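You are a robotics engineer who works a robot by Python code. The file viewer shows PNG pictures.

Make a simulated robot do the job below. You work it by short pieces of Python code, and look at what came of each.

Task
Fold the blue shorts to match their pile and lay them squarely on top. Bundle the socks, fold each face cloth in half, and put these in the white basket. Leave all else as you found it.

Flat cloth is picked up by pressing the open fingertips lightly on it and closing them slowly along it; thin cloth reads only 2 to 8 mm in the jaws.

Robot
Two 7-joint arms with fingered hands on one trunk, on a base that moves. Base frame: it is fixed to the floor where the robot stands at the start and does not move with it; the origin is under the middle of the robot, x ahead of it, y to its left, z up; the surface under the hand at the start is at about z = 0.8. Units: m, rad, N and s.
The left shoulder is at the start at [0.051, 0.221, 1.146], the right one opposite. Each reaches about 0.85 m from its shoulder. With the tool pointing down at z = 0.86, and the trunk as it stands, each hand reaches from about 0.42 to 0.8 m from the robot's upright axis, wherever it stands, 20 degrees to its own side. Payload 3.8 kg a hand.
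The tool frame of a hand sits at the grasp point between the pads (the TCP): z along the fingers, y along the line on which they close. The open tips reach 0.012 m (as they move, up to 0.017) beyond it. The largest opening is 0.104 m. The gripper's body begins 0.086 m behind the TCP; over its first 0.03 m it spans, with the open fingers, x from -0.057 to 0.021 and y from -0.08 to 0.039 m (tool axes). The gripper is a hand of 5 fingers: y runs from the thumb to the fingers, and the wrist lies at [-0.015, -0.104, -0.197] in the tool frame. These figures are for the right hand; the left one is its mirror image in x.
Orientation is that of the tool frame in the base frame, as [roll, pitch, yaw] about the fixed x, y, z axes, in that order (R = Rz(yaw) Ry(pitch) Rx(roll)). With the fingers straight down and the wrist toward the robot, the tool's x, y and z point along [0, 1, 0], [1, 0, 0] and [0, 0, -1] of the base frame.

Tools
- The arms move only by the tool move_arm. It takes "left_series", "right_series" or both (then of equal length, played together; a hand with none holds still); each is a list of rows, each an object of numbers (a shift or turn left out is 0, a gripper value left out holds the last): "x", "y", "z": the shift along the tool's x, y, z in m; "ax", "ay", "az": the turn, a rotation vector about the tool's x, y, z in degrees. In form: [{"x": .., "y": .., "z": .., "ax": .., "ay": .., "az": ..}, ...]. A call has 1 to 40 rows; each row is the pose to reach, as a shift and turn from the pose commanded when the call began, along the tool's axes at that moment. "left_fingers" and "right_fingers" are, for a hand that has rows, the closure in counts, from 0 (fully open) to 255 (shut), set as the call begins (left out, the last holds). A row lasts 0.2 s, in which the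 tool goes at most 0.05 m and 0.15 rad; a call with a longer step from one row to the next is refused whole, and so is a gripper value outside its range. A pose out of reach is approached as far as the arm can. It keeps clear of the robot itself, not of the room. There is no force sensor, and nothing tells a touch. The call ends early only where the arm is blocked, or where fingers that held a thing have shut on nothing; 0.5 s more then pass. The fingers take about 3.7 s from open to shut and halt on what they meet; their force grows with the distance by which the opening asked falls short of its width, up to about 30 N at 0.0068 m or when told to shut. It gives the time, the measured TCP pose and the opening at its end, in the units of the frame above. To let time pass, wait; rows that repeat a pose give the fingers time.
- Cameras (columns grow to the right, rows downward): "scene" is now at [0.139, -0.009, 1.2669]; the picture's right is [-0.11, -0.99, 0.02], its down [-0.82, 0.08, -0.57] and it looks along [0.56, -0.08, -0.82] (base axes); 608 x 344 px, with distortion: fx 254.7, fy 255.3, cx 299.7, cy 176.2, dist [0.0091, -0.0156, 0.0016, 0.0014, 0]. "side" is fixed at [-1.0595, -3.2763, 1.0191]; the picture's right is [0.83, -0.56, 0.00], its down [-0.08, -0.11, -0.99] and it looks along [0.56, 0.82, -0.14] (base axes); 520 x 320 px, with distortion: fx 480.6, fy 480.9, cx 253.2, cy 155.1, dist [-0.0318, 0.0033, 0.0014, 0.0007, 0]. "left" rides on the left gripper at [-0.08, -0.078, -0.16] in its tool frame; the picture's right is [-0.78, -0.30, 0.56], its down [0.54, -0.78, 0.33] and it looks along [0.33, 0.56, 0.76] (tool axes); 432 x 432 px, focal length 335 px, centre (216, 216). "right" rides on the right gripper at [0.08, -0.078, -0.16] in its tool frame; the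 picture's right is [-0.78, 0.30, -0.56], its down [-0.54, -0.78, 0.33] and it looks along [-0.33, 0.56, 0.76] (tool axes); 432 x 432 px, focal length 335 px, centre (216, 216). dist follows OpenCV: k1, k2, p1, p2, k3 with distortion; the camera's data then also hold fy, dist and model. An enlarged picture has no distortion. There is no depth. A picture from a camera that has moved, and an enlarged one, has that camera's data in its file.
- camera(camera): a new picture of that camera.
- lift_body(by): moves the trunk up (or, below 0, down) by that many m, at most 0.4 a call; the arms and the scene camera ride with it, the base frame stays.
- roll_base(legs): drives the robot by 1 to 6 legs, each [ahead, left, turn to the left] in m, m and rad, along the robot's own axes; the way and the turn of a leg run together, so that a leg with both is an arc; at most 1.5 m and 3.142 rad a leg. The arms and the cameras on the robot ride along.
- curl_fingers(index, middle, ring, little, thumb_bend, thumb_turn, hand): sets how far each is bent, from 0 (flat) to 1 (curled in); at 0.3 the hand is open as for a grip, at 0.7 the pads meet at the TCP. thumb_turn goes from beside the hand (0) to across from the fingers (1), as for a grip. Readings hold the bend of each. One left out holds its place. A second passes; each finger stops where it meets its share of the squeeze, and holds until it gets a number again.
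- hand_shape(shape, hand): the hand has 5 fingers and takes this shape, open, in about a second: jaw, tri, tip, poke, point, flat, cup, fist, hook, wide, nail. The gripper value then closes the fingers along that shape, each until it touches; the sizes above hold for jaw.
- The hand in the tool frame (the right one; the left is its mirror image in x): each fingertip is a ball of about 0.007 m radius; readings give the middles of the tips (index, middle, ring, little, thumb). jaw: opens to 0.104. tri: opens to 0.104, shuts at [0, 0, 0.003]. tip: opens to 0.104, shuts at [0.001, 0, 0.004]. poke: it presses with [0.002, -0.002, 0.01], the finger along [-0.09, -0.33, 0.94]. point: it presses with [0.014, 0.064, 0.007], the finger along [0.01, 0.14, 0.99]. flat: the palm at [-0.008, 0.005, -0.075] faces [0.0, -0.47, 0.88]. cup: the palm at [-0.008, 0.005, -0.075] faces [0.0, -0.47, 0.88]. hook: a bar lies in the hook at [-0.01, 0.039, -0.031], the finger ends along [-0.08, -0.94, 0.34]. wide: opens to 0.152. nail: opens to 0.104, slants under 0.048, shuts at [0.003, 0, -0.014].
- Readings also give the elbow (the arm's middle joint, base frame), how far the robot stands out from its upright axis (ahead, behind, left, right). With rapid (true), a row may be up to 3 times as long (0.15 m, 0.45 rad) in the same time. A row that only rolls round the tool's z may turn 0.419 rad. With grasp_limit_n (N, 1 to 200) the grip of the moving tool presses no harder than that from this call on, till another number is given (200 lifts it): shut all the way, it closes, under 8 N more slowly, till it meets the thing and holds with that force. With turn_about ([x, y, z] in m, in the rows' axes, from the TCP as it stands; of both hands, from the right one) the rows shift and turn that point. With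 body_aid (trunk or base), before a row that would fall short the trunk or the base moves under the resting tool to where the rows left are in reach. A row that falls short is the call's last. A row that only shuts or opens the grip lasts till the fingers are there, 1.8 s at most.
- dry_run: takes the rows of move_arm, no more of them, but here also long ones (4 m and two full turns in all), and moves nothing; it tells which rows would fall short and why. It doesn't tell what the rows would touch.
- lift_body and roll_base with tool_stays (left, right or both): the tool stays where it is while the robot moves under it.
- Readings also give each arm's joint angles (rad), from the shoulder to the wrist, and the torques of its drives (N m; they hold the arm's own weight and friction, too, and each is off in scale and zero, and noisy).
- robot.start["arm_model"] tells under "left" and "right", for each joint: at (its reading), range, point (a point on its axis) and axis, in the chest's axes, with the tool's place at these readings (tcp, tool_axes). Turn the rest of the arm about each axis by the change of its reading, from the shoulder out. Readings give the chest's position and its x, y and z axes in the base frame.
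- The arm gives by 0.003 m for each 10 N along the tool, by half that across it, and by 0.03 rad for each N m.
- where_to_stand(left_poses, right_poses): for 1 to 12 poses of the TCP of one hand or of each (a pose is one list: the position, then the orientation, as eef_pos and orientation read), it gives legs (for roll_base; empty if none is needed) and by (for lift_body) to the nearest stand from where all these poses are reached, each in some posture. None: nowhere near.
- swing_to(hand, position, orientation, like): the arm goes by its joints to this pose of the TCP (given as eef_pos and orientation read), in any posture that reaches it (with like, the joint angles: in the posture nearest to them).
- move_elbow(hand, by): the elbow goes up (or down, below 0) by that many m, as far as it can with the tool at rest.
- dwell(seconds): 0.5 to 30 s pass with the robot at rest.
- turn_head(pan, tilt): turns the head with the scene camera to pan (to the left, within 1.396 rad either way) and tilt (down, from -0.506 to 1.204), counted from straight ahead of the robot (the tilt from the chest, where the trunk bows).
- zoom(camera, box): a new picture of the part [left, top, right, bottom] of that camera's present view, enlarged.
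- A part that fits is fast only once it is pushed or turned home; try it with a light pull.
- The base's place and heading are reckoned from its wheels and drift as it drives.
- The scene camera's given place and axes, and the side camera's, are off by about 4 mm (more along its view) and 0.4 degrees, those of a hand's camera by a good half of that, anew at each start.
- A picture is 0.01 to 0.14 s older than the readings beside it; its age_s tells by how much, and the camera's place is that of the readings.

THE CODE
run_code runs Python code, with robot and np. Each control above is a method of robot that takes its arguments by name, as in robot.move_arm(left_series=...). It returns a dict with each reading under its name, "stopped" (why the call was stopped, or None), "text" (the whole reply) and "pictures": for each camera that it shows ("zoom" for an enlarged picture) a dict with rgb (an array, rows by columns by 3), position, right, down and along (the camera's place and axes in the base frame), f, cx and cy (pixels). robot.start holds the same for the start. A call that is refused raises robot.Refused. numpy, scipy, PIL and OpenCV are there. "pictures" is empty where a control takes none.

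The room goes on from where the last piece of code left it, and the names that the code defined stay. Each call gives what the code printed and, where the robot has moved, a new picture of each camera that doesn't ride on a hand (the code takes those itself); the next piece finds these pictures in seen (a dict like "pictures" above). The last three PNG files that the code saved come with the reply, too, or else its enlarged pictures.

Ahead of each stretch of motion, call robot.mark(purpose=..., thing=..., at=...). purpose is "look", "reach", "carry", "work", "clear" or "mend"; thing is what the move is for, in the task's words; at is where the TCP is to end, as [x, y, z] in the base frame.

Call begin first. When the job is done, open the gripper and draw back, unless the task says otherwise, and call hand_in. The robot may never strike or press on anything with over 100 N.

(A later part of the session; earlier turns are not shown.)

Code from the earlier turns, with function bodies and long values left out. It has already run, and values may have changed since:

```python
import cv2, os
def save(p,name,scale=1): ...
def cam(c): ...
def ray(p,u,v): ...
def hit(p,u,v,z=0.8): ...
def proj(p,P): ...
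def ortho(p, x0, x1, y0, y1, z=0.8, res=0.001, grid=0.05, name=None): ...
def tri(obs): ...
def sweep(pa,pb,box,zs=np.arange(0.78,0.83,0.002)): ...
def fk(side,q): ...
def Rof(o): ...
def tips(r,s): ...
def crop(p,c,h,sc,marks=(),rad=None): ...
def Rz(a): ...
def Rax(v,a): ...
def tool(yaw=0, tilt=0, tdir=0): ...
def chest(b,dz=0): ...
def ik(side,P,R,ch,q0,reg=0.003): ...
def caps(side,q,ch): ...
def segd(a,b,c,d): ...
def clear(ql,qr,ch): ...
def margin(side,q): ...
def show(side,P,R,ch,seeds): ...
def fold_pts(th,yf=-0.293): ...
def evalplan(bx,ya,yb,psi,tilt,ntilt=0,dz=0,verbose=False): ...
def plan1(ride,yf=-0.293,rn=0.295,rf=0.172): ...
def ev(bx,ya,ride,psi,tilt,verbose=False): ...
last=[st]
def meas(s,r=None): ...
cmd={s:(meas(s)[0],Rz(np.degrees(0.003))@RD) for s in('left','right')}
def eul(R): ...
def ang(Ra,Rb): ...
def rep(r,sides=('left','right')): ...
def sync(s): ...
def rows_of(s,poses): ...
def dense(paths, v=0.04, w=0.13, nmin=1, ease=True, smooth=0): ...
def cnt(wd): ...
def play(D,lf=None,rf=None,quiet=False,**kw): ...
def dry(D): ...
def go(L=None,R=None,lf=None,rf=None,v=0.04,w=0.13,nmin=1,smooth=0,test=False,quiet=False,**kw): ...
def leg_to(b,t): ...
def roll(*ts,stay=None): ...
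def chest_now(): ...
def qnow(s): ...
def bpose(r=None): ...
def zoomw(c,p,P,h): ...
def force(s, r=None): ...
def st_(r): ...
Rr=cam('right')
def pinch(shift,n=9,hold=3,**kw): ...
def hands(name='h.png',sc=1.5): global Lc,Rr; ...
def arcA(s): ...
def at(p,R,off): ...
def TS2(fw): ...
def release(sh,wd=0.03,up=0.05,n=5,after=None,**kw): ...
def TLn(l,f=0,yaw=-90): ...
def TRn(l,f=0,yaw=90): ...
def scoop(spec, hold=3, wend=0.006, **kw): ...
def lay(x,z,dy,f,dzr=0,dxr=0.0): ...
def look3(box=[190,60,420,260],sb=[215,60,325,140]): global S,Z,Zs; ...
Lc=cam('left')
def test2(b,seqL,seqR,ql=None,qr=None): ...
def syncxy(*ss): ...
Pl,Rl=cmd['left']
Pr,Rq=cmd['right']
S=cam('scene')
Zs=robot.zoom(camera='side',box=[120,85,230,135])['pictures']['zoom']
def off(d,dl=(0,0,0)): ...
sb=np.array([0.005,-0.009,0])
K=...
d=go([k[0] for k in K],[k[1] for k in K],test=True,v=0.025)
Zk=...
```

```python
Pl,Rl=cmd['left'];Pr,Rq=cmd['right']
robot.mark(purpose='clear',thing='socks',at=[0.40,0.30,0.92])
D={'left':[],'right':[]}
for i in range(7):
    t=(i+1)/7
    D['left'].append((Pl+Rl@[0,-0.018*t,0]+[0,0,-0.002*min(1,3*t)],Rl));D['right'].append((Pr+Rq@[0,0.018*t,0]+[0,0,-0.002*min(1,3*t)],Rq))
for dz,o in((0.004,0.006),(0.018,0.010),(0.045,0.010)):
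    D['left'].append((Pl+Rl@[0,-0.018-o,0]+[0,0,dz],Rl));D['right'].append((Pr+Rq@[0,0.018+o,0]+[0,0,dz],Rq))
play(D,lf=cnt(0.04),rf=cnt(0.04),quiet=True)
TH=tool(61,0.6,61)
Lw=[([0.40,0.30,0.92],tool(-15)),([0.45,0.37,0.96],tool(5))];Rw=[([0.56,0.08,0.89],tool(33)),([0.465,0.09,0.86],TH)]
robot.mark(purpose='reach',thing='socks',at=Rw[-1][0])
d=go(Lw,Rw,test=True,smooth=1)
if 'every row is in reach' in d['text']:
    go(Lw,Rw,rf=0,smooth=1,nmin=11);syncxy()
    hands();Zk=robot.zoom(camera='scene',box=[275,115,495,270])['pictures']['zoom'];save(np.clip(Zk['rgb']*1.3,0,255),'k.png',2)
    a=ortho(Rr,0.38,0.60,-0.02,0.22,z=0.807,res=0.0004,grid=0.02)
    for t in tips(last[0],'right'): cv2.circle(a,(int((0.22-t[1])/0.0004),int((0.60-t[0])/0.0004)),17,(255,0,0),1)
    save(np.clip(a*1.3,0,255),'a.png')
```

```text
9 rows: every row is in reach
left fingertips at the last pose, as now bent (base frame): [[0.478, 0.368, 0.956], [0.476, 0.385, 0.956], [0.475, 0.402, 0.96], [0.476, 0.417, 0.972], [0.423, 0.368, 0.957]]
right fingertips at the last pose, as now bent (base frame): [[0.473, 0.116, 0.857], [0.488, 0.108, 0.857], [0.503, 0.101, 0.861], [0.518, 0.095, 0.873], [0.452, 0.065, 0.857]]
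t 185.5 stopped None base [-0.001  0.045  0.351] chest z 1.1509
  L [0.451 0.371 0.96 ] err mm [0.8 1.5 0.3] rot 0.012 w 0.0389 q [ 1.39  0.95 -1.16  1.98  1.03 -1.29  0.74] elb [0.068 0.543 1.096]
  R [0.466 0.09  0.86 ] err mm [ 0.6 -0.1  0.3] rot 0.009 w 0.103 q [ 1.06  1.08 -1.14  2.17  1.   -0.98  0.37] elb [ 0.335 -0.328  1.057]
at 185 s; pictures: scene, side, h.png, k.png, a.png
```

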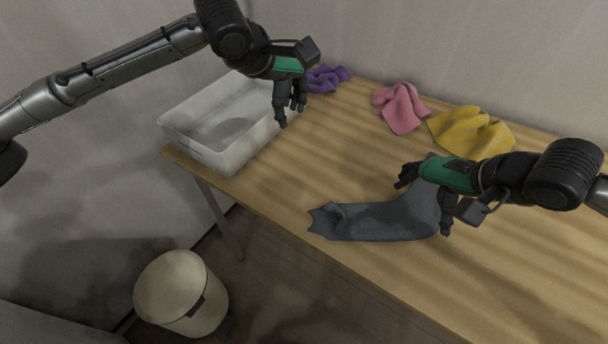

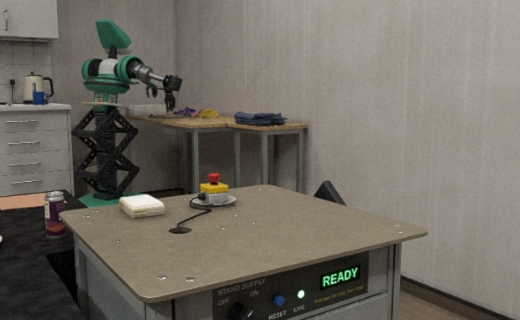

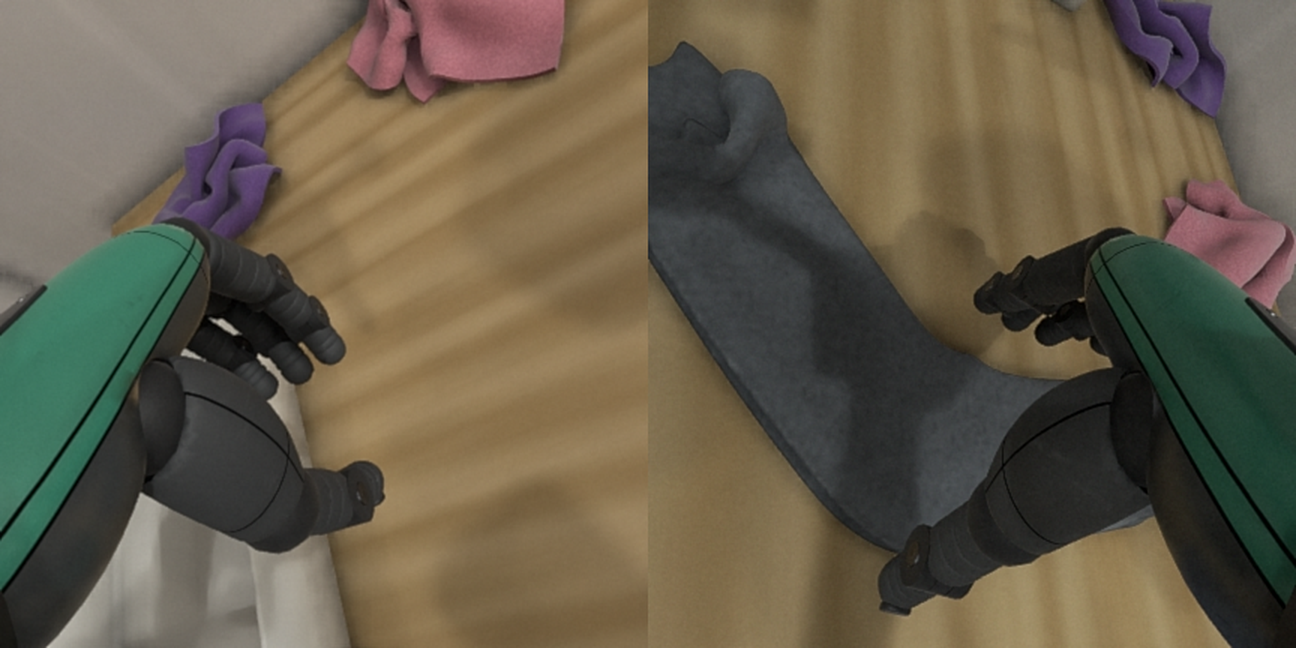

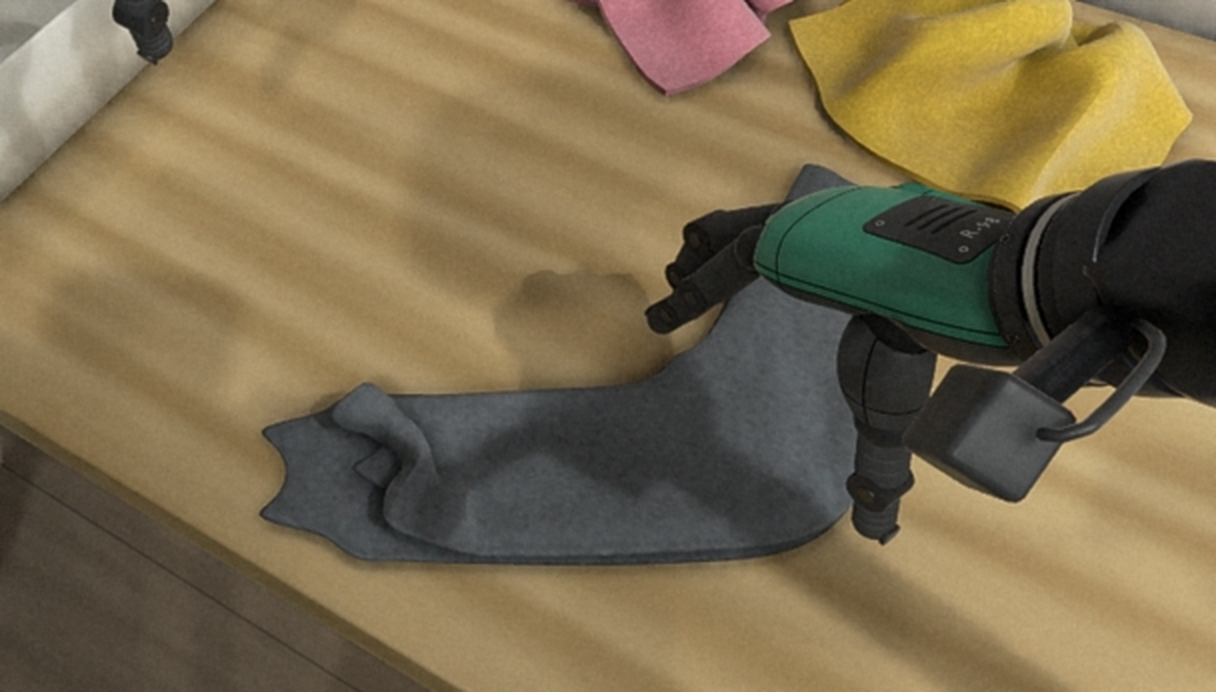

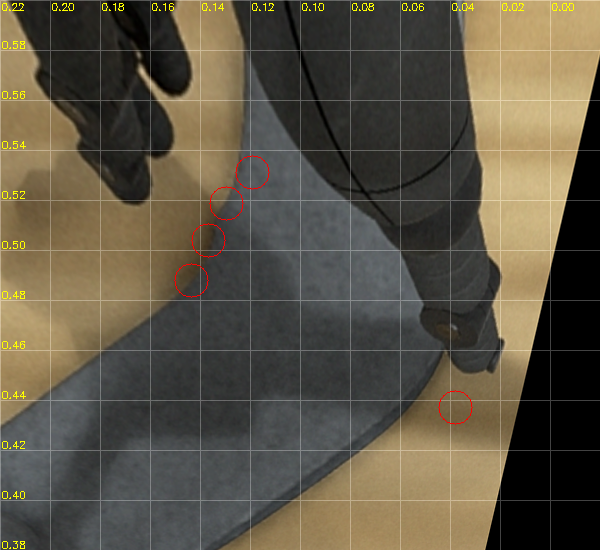

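```python
ortho(Zk,0.28,0.60,0.0,0.32,z=0.808,res=0.0004,grid=0.02,name='a.png')
print([hit(Zk,u/2,v/2,0.818) for u,v in((368,386),(415,440),(400,520))],hit(Zk,285/2,472/2,0.803))
```

```text
[array([0.401, 0.24 , 0.818]), array([0.387, 0.208, 0.818]), array([0.348, 0.194, 0.818])] [0.348 0.253 0.803]
at 185 s; pictures: a.png
```

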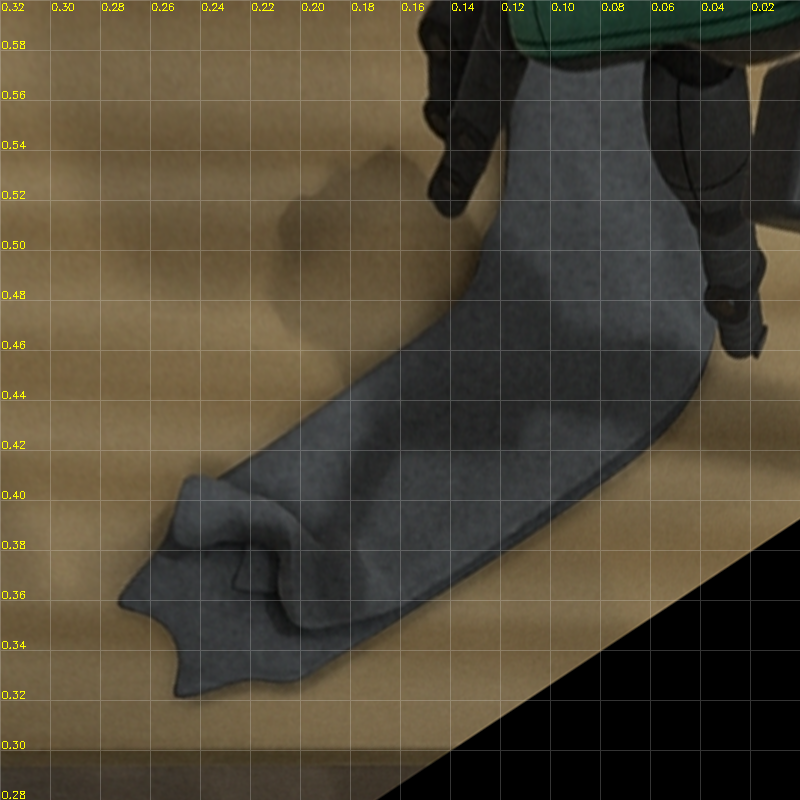

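```python
fd=np.array([0.537,-0.843,0]);O=np.array([0.3445,0.2525,0])
def fs(s,z): return O+fd*s+[0,0,z]
TT=tool(-57.5,2.8,-57.5)
Lw=[([0.39,0.26,0.89],tool(-35)),(fs(0.05,0.845),TT)];Rw=[([0.50,-0.02,0.895],tool(38)),([0.54,-0.08,0.91],tool(20))]
robot.mark(purpose='reach',thing='socks',at=fs(0.05,0.809).tolist())
d=go(Lw+[(fs(0.05,0.809),TT)],Rw+[Rw[-1]],test=True)
if 'every row is in reach' in d['text']:
    go(Lw,Rw,lf=cnt(0.06),rf=cnt(0.045),smooth=1,quiet=True);syncxy();st_(last[0])
    r=go([(fs(0.05,0.809),TT)],None,v=0.01,quiet=True);st_(r)
    Lc=cam('left');save(np.clip(Lc['rgb']*1.3,0,255),'l.png',1.6)
```

```text
11 rows: every row is in reach
left fingertips at the last pose, as now bent (base frame): [[0.382, 0.183, 0.807], [0.396, 0.192, 0.807], [0.41, 0.202, 0.811], [0.424, 0.208, 0.823], [0.357, 0.232, 0.806]]
right fingertips at the last pose, as now bent (base frame): [[0.592, -0.055, 0.908], [0.6, -0.07, 0.907], [0.606, -0.085, 0.91], [0.609, -0.1, 0.93], [0.485, -0.1, 0.909]]
    left z 0.8461 dz 1.1 Fz -22.5 w 0.0581 tq [11.43, 1.74, 7.28, 2.61, 0.25, 0.92, -0.08] tipz [0.843 0.843 0.841]
    right z 0.9115 dz 1.5 Fz -15.8 w 0.0455 tq [7.68, 5.16, 4.94, 1.26, -0.42, 0.2, 0.02] tipz [0.907 0.908 0.909]
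    left z 0.8114 dz 2.4 Fz -20.3 w 0.0594 tq [11.34, 1.27, 5.75, 2.7, -0.03, 0.47, -0.03] tipz [0.808 0.809 0.806]
    right z 0.9114 dz 1.4 Fz -15.4 w 0.0455 tq [7.31, 5.51, 4.92, 1.03, -0.37, 0.28, 0.07] tipz [0.907 0.908 0.909]
at 190 s; pictures: scene, side, l.png
```

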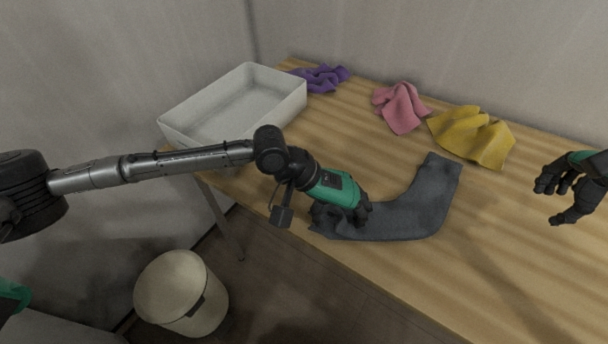

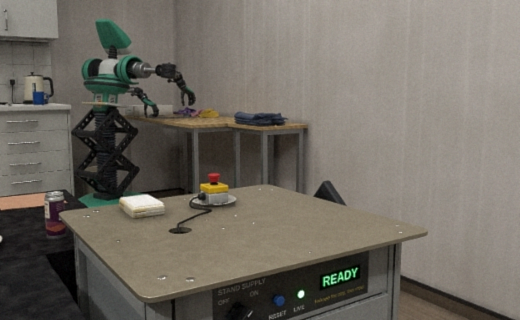

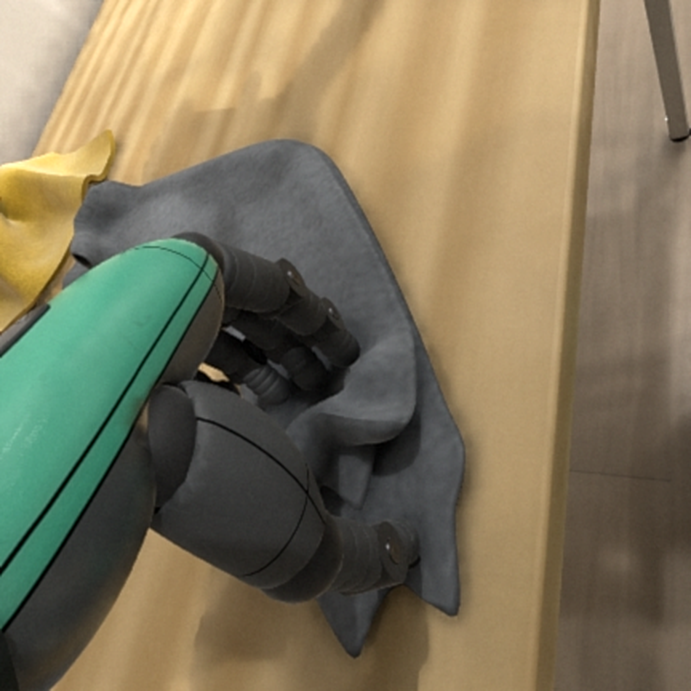

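```python
robot.mark(purpose='work',thing='socks',at=fs(0.13,0.865).tolist())
r=scoop({'left':(0.059,tool(-57.5,5,-57.5),-0.002)})
print(cmd['left'][0],(cmd['left'][0]-O)@fd)
r=go([(fs(0.088,0.835),tool(-57.5,2,-57.5)),(fs(0.115,0.862),tool(-57.5,-8,-57.5))],None,v=0.015,smooth=1)
Lc=cam('left');save(np.clip(Lc['rgb']*1.3,0,255),'l.png',1.6)
Zk=robot.zoom(camera='scene',box=[285,135,485,265])['pictures']['zoom'];save(np.clip(Zk['rgb']*1.4,0,255),'k.png',2)
Zs=robot.zoom(camera='side',box=[125,90,205,135])['pictures']['zoom'];save(np.clip(Zs['rgb']*1.3,0,255),'s.png',2)
```

```text
left z 0.8118 dz 3.9 Fz -16.9 w 0.0 tq [10.32, 1.96, 5.24, 1.76, 0.05, 0.27, -0.13] tipz [0.806 0.808 0.807]
    right z 0.9116 dz 1.6 Fz -15.7 w 0.0455 tq [7.45, 5.56, 5.04, 1.21, -0.36, 0.26, 0.02] tipz [0.907 0.908 0.909]
[0.386 0.188 0.808] 0.07628052146290647
t 194.1 stopped None base [-0.001  0.045  0.351] chest z 1.1504
  L [0.407 0.156 0.863] err mm [0.5 0.6 1.1] rot 0.011 w 0.0 q [ 1.33  0.55 -1.36  1.88  1.29 -1.16 -0.07] elb [0.16  0.474 1.051]
at 194 s; pictures: scene, side, l.png, k.png, s.png
```

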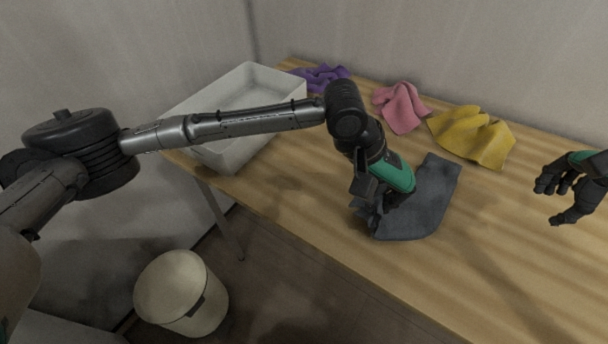

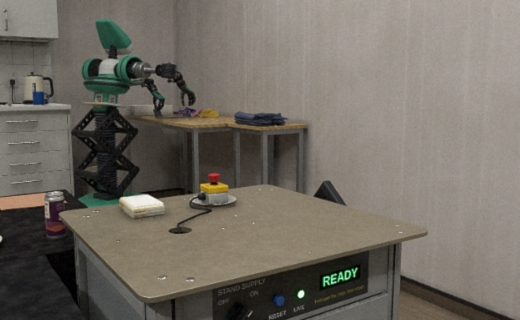

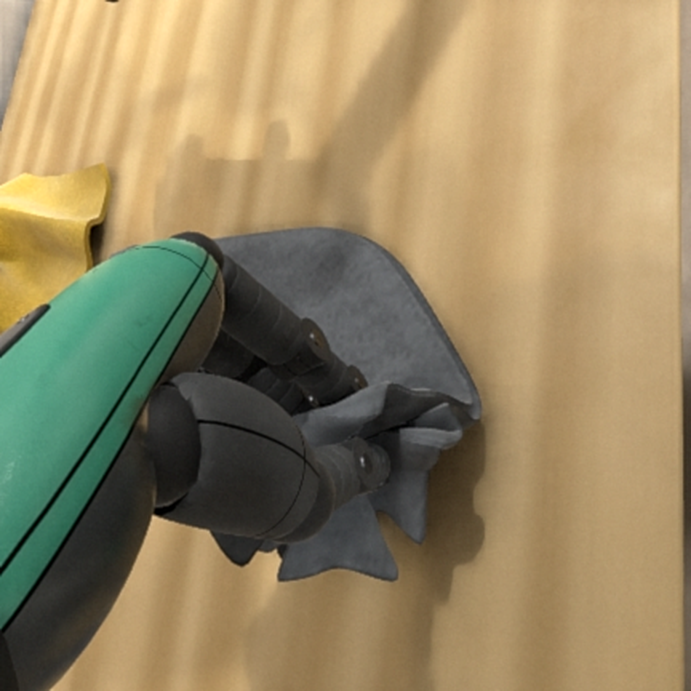

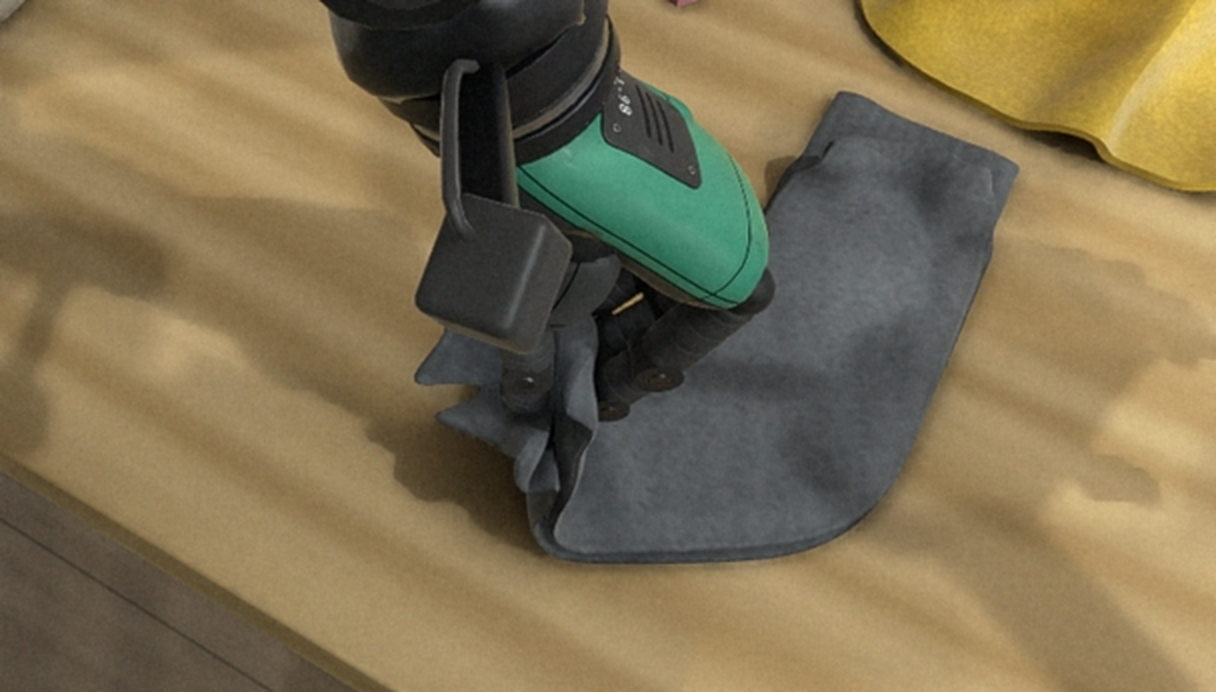

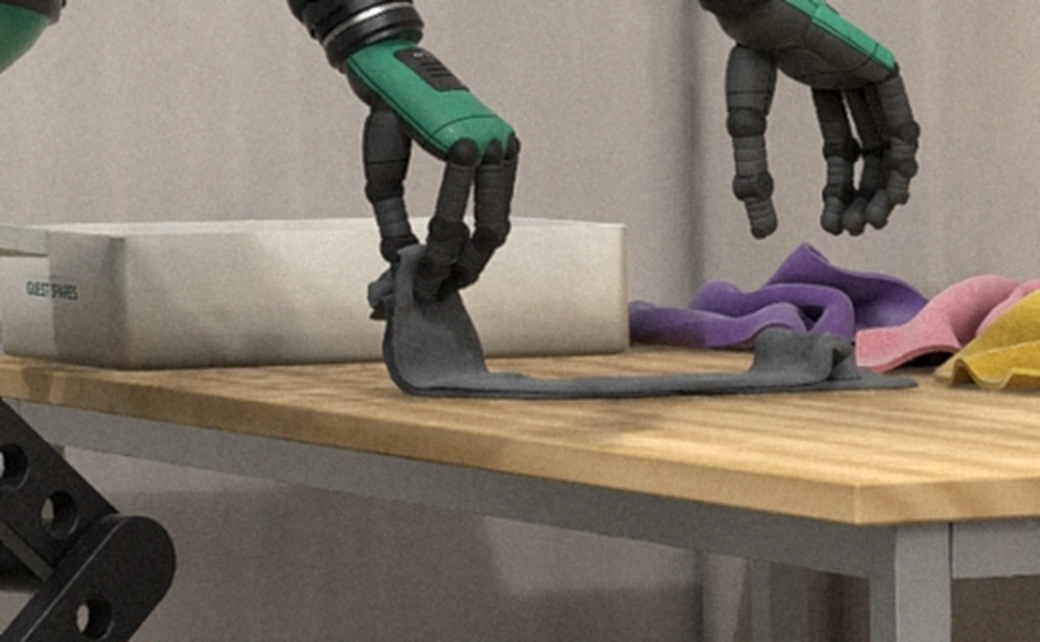

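```python
W=[(fs(0.145,0.868),tool(-57.5,-18,-57.5)),(fs(0.172,0.852),tool(-57.5,-26,-57.5)),(fs(0.186,0.828),tool(-57.5,-30,-57.5))]
d=go(W,None,test=True)
if 'every row is in reach' in d['text']:
    robot.mark(purpose='work',thing='socks',at=W[-1][0].tolist())
    go(W,None,v=0.015,smooth=1,quiet=True)
    P,R=cmd['left']
    robot.mark(purpose='clear',thing='socks',at=fs(0.16,0.885).tolist())
    D={'left':[(P+R@[0,-0.002*i,0],R) for i in range(1,6)]}
    P2=D['left'][-1][0]
    D['left']+=[(P2+[0,0,0.008],R),(P2+[0,0,0.025],tool(-57.5,-26,-57.5)),(P2-fd*0.01+[0,0,0.045],tool(-57.5,-19,-57.5)),(fs(0.155,0.885),tool(-57.5,-12,-57.5)),(fs(0.145,0.885),tool(-57.5,-5,-57.5)),(fs(0.14,0.88),tool(-57.5,2,-57.5))]
    play(D,lf=cnt(0.05))
    Lc=cam('left');save(np.clip(Lc['rgb']*1.3,0,255),'l.png',1.6)
    Zk=robot.zoom(camera='scene',box=[315,135,485,255])['pictures']['zoom'];save(np.clip(Zk['rgb']*1.4,0,255),'k.png',2)
    Zs=robot.zoom(camera='side',box=[135,95,205,135])['pictures']['zoom'];save(np.clip(Zs['rgb']*1.3,0,255),'s.png',2)
```

```text
5 rows: every row is in reach
left fingertips at the last pose, as now bent (base frame): [[0.442, 0.091, 0.822], [0.457, 0.104, 0.824], [0.469, 0.112, 0.828], [0.486, 0.114, 0.838], [0.44, 0.105, 0.831]]
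t 198.8 stopped None base [-0.001  0.045  0.351] chest z 1.1505
  L [0.42  0.136 0.881] err mm [0.5 1.3 0.8] rot 0.012 w 0.0502 q [ 1.28  0.57 -1.31  1.9   1.3  -1.02 -0.1 ] elb [0.151 0.478 1.042]
at 199 s; pictures: scene, side, l.png, k.png, s.png
```

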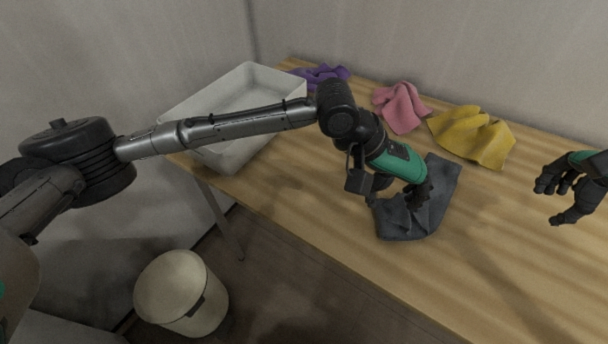

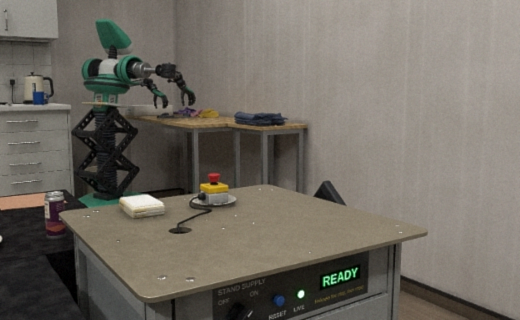

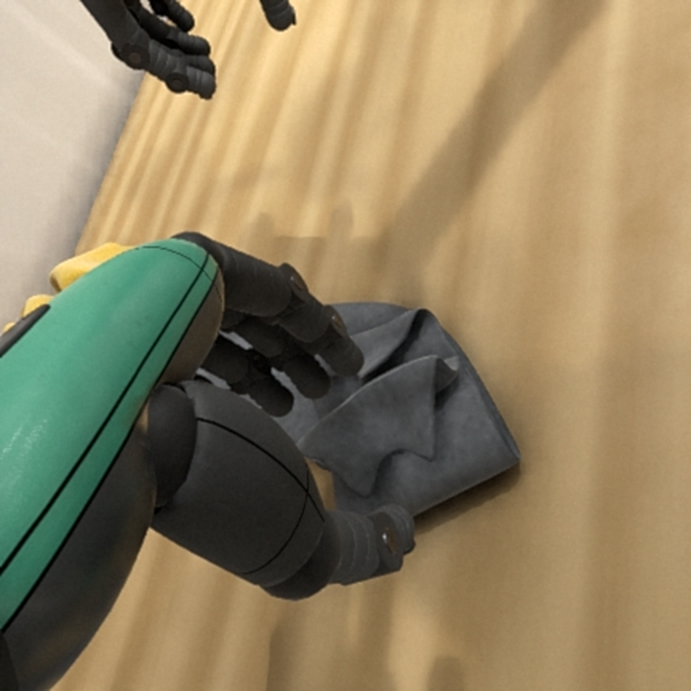

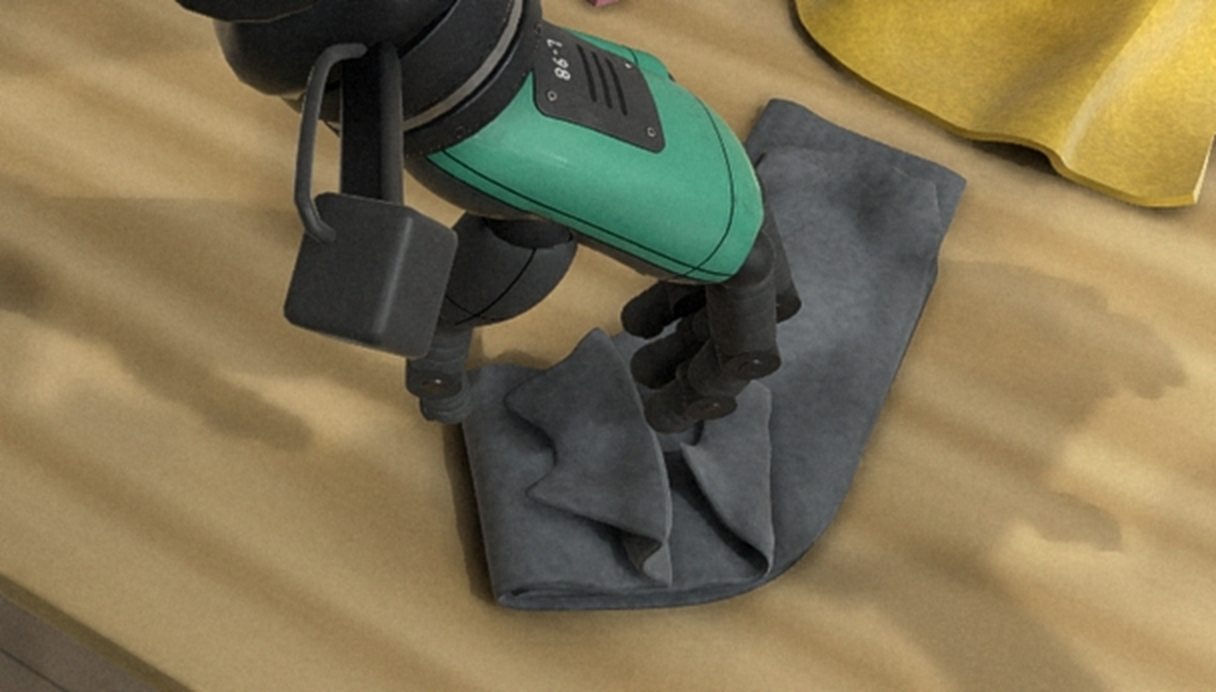

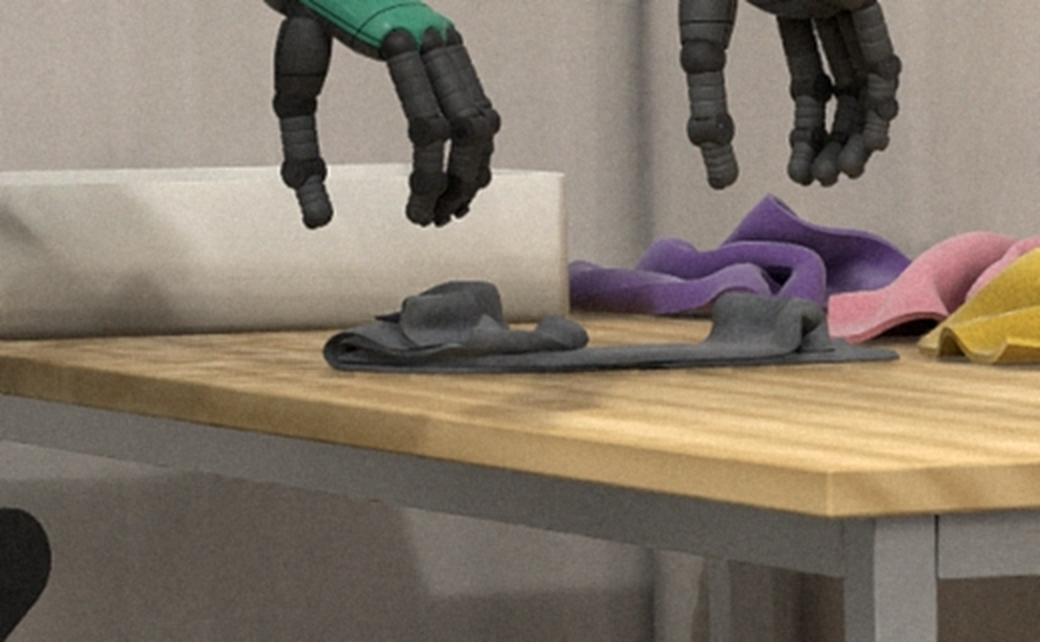

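```python
a=ortho(Zk,0.34,0.70,-0.02,0.22,z=0.808,res=0.0004,grid=0.02);b_=ortho(Lc,0.34,0.70,-0.02,0.22,z=0.806,res=0.0004,grid=0.02)
save(np.clip(np.hstack([a,b_])*1.3,0,255),'a.png')
p1=hit(Lc,520/1.6,458/1.6,0.806);p2=hit(Lc,420/1.6,515/1.6,0.806);print(p1,p2,(p1-O)@fd,(p2-O)@fd)
```

```text
[0.386 0.121 0.806] [0.43  0.151 0.806] 0.13357943280236884 0.13103027432625575
at 199 s; pictures: a.png
```

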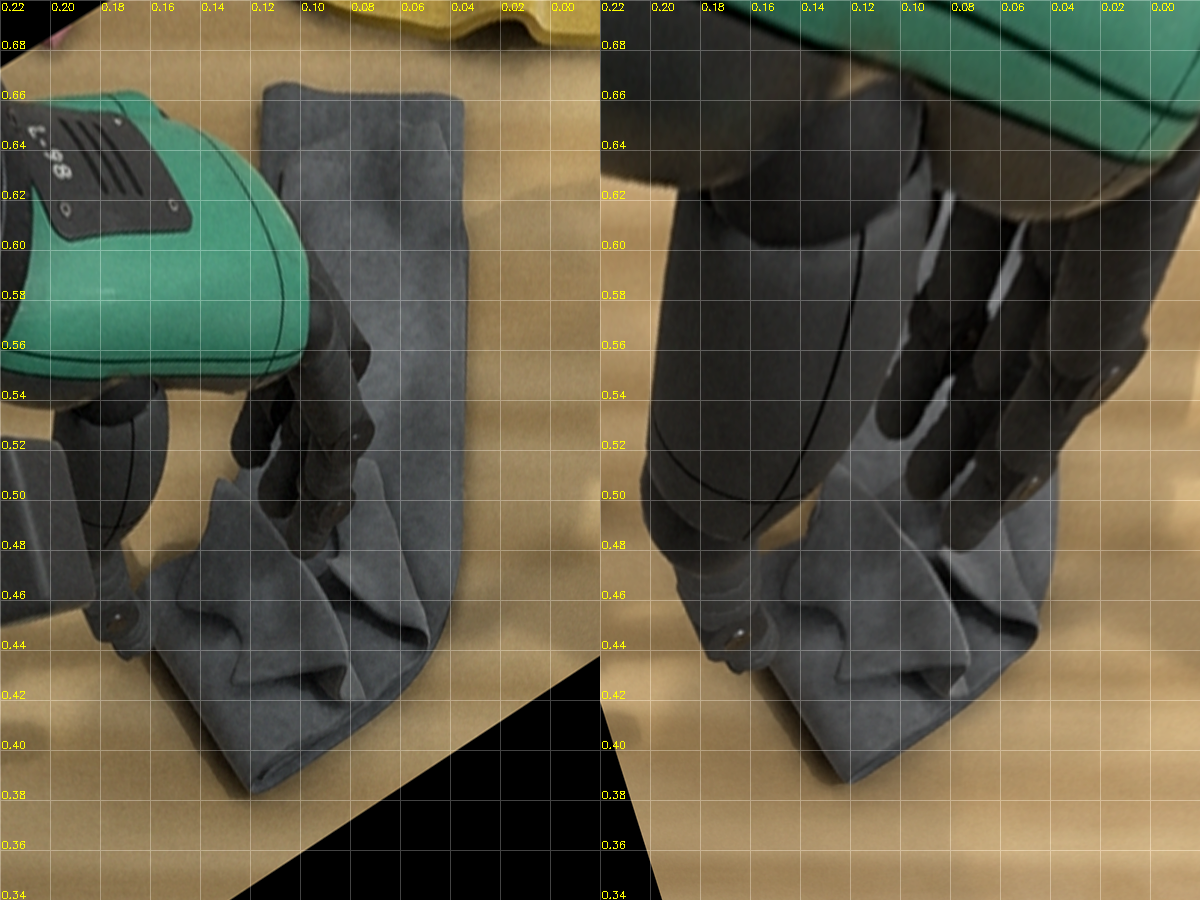

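```python
syncxy();O=O+np.array([0.843,0.537,0])*0.005
TT=tool(-57.5,8,-57.5)
robot.mark(purpose='reach',thing='socks',at=fs(0.145,0.812).tolist())
r=go([(fs(0.143,0.845),TT),(fs(0.145,0.811),TT)],None,v=0.012,lf=cnt(0.038),quiet=True);st_(r)
A_=cam('left')
robot.mark(purpose='work',thing='socks',at=[0.485,0.093,0.868])
r=scoop({'left':(0.038,tool(-57.5,12,-57.5),-0.001)});print(cmd['left'][0])
P=cmd['left'][0]
W=[(P+[0.004,-0.004,0.022],tool(-55,9,-55)),([0.462,0.106,0.860],tool(-42,3,-42)),([0.485,0.093,0.870],tool(-30,-1,-30))]
r=go(W,None,v=0.015,smooth=1)
Lc=cam('left');save(np.clip(np.hstack([A_['rgb'],Lc['rgb']])*1.3,0,255),'l.png',1.5)
Zk=robot.zoom(camera='scene',box=[315,135,485,255])['pictures']['zoom'];save(np.clip(Zk['rgb']*1.4,0,255),'k.png',2)
Zs=robot.zoom(camera='side',box=[135,95,205,135])['pictures']['zoom'];save(np.clip(Zs['rgb']*1.3,0,255),'s.png',2)
```

```text
left z 0.8141 dz 3.1 Fz -17.1 w 0.0389 tq [10.86, 0.79, 5.32, 3.09, -0.05, 0.27, -0.08] tipz [0.814 0.814 0.807]
    right z 0.9116 dz 1.6 Fz -15.7 w 0.0455 tq [7.31, 5.28, 5.24, 0.99, -0.36, 0.29, 0.04] tipz [0.907 0.908 0.909]
    left z 0.8161 dz 4.6 Fz -14.1 w 0.0 tq [10.5, 1.75, 4.47, 1.86, -0.2, -0.04, -0.09] tipz [0.812 0.813 0.81 ]
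    right z 0.9116 dz 1.6 Fz -16.0 w 0.0455 tq [7.59, 5.77, 5.19, 1.0, -0.37, 0.24, 0.04] tipz [0.907 0.908 0.909]
[0.435 0.12  0.811]
t 205.2 stopped None base [-0.     0.045  0.351] chest z 1.1505
  L [0.485 0.092 0.87 ] err mm [ 0.  -0.6  0.4] rot 0.013 w 0.0 q [ 1.27  0.28 -1.32  1.7   0.88 -1.17  0.5 ] elb [0.201 0.411 1.029]
at 206 s; pictures: scene, side, l.png, k.png, s.png
```

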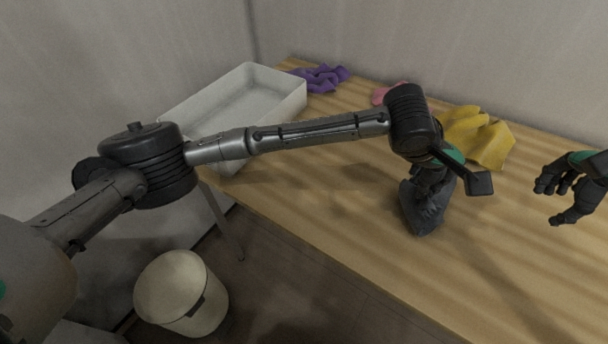

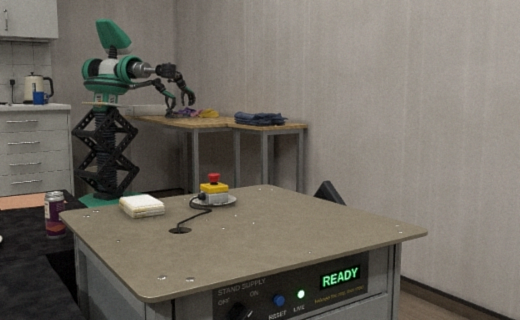

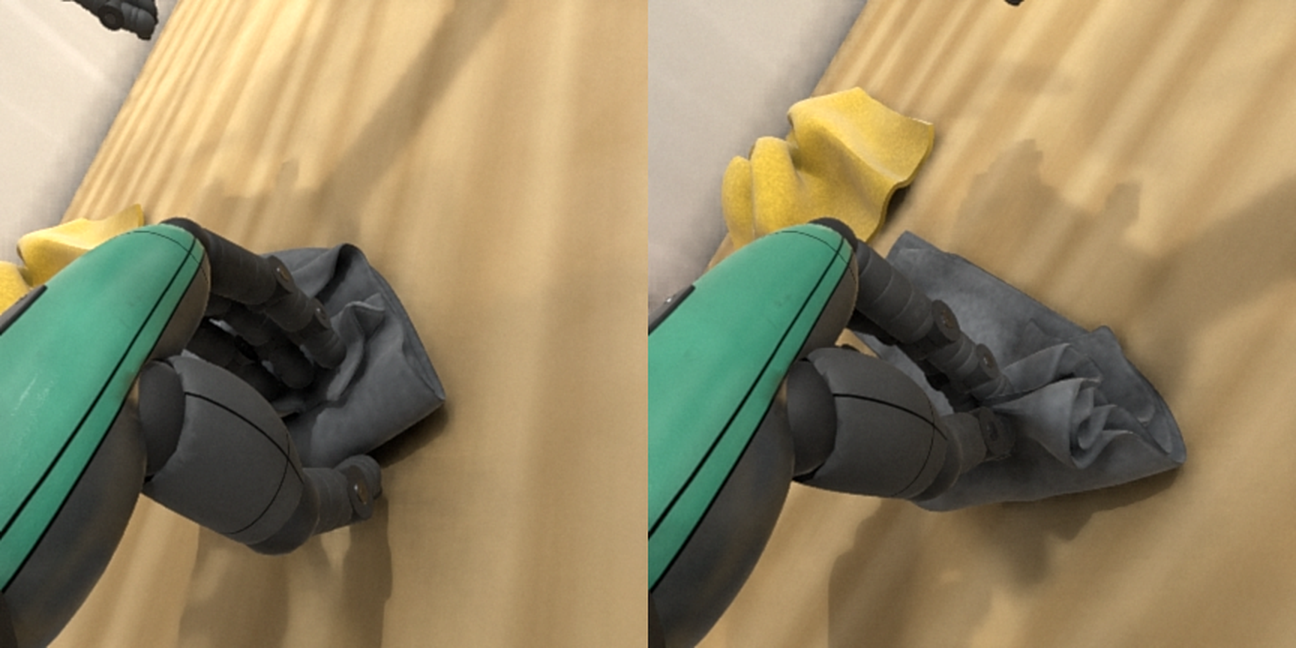

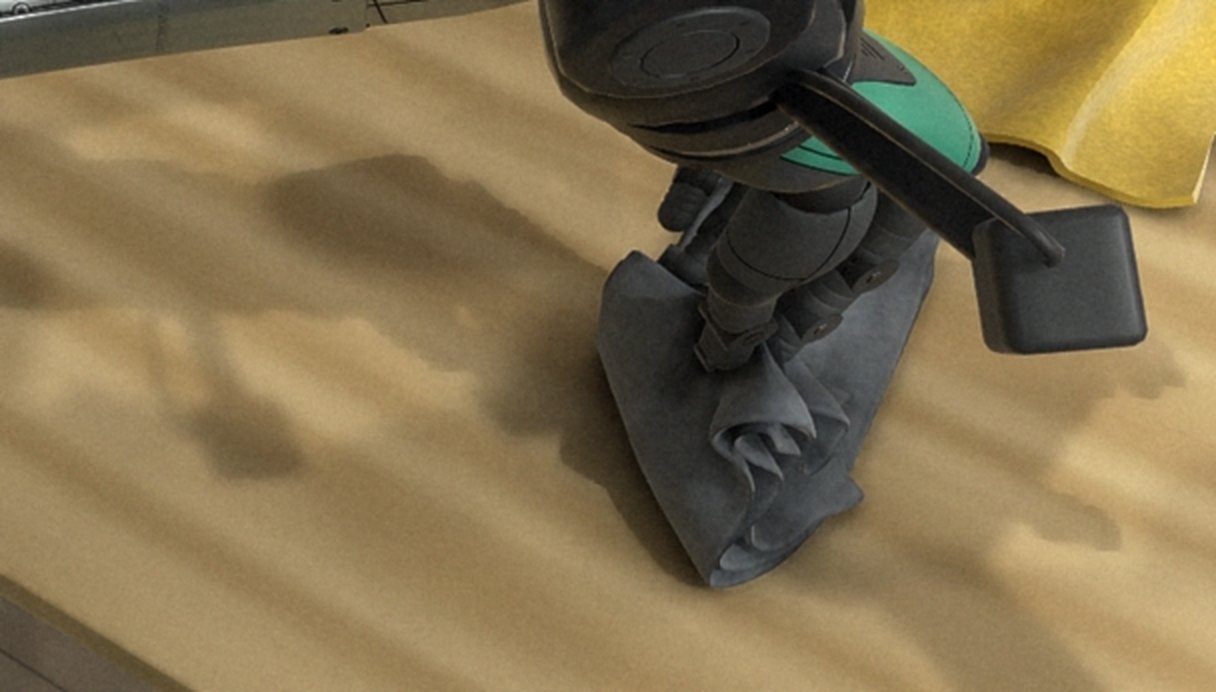

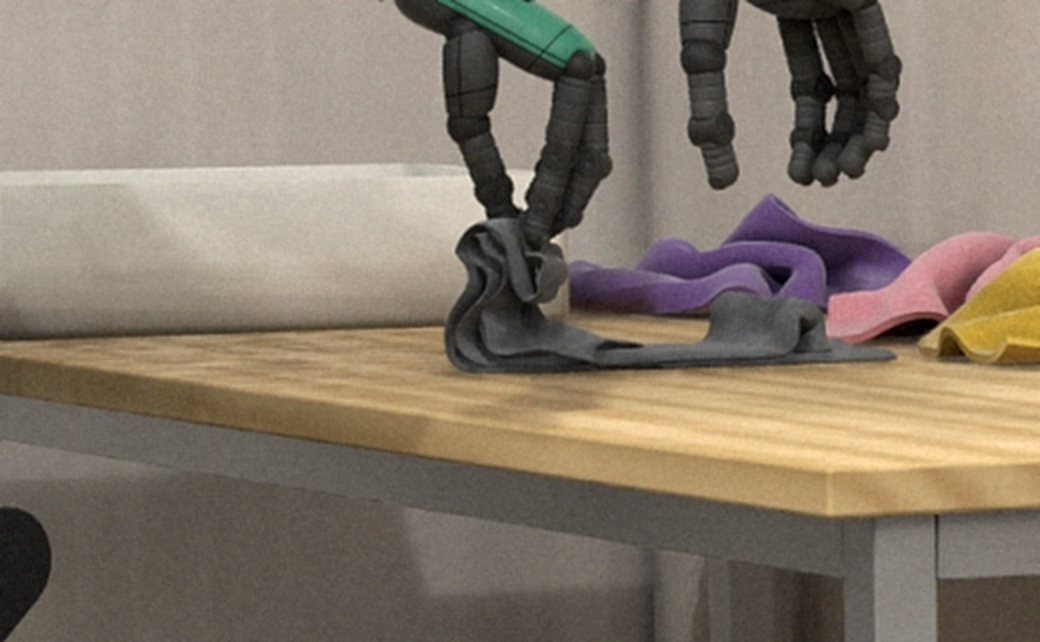

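```python
W=[([0.512,0.084,0.866],tool(-17,-8,-17)),([0.534,0.079,0.850],tool(-8,-14,-8)),([0.541,0.078,0.832],tool(-5,-17,-5))]
d=go(W,None,test=True)
if 'every row is in reach' in d['text']:
    robot.mark(purpose='work',thing='socks',at=W[-1][0])
    go(W,None,v=0.015,smooth=1,quiet=True)
    P,R=cmd['left']
    robot.mark(purpose='clear',thing='socks',at=[0.48,0.10,0.895])
    D={'left':[(P+R@[0,-0.001*i,0],R) for i in range(1,6)]}
    P2=D['left'][-1][0]
    D['left']+=[(P2+[0,0,0.008],R),(P2+[-0.002,0,0.025],tool(-5,-13,-5)),(P2+[-0.01,0.002,0.048],tool(-8,-7,-8)),([0.505,0.09,0.895],tool(-12,-1,-12)),([0.485,0.095,0.895],tool(-16,5,-16))]
    play(D,lf=cnt(0.05))
    Lc=cam('left');save(np.clip(Lc['rgb']*1.3,0,255),'l.png',1.6)
    Zk=robot.zoom(camera='scene',box=[345,135,495,245])['pictures']['zoom'];save(np.clip(Zk['rgb']*1.4,0,255),'k.png',2)
    Zs=robot.zoom(camera='side',box=[145,97,205,133])['pictures']['zoom'];save(np.clip(Zs['rgb']*1.3,0,255),'s.png',2)
```

```text
6 rows: every row is in reach
left fingertips at the last pose, as now bent (base frame): [[0.544, 0.071, 0.826], [0.546, 0.084, 0.826], [0.543, 0.105, 0.831], [0.55, 0.121, 0.843], [0.531, 0.079, 0.831]]
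t 210.9 stopped None base [-0.001  0.045  0.351] chest z 1.1512
  L [0.486 0.095 0.896] err mm [0.6 0.4 1.3] rot 0.014 w 0.0498 q [ 1.44  0.32 -1.48  1.83  0.73 -1.17  0.97] elb [0.208 0.427 1.071]
at 211 s; pictures: scene, side, l.png, k.png, s.png
```

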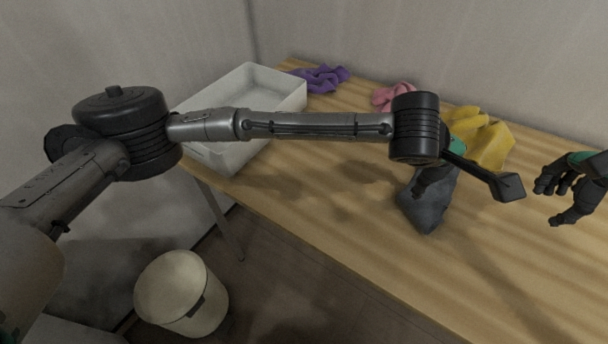

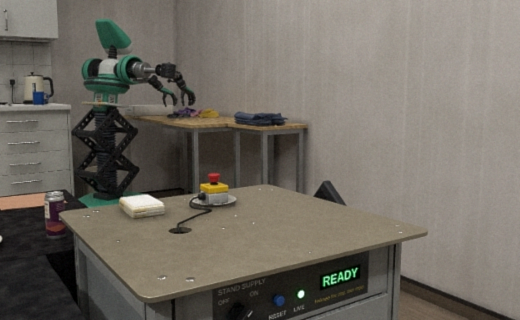

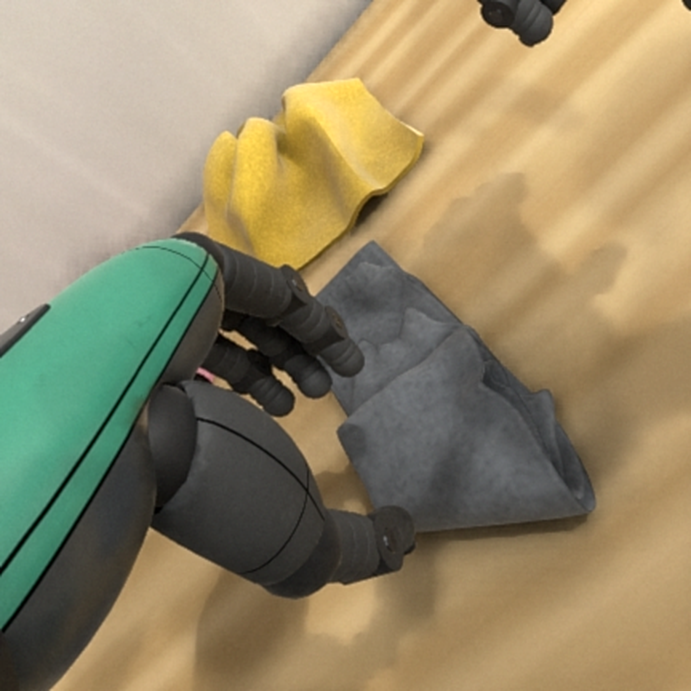

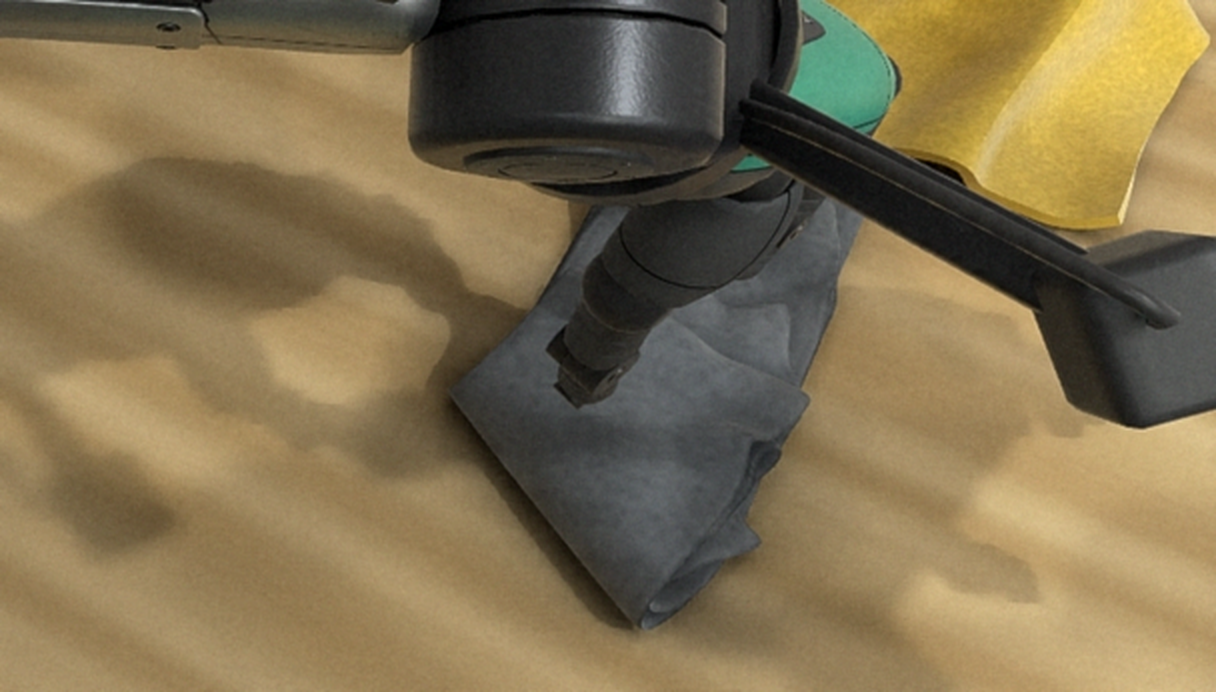

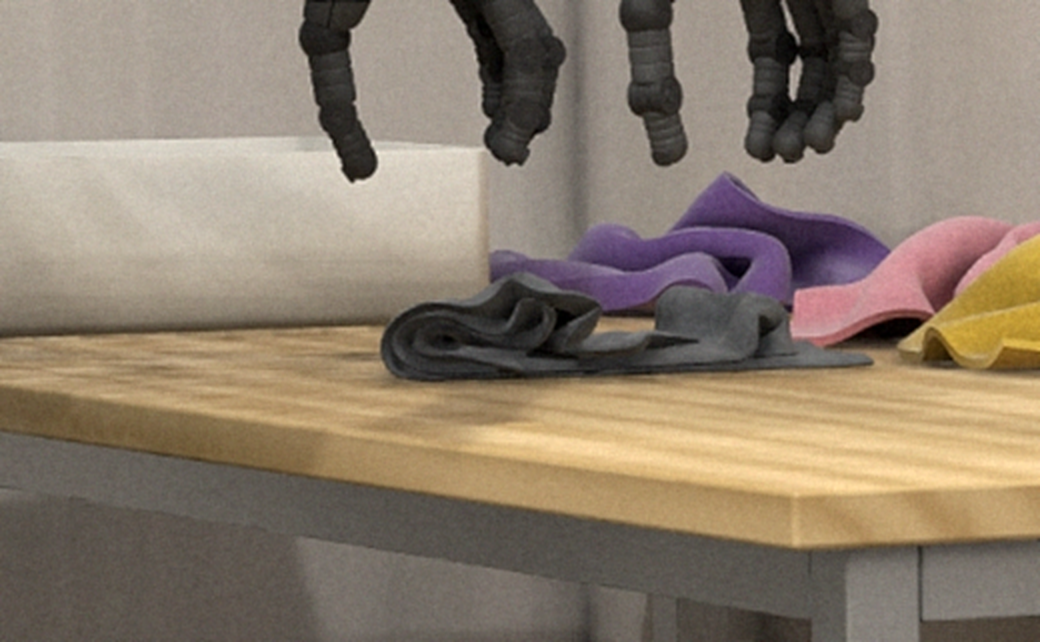

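```python
a=ortho(Zk,0.38,0.70,-0.02,0.2,z=0.812,res=0.0004,grid=0.02);b_=ortho(Lc,0.38,0.70,-0.02,0.2,z=0.81,res=0.0004,grid=0.02)
save(np.clip(np.hstack([a,b_])*1.3,0,255),'a.png')
```

```text
at 211 s; pictures: a.png
```

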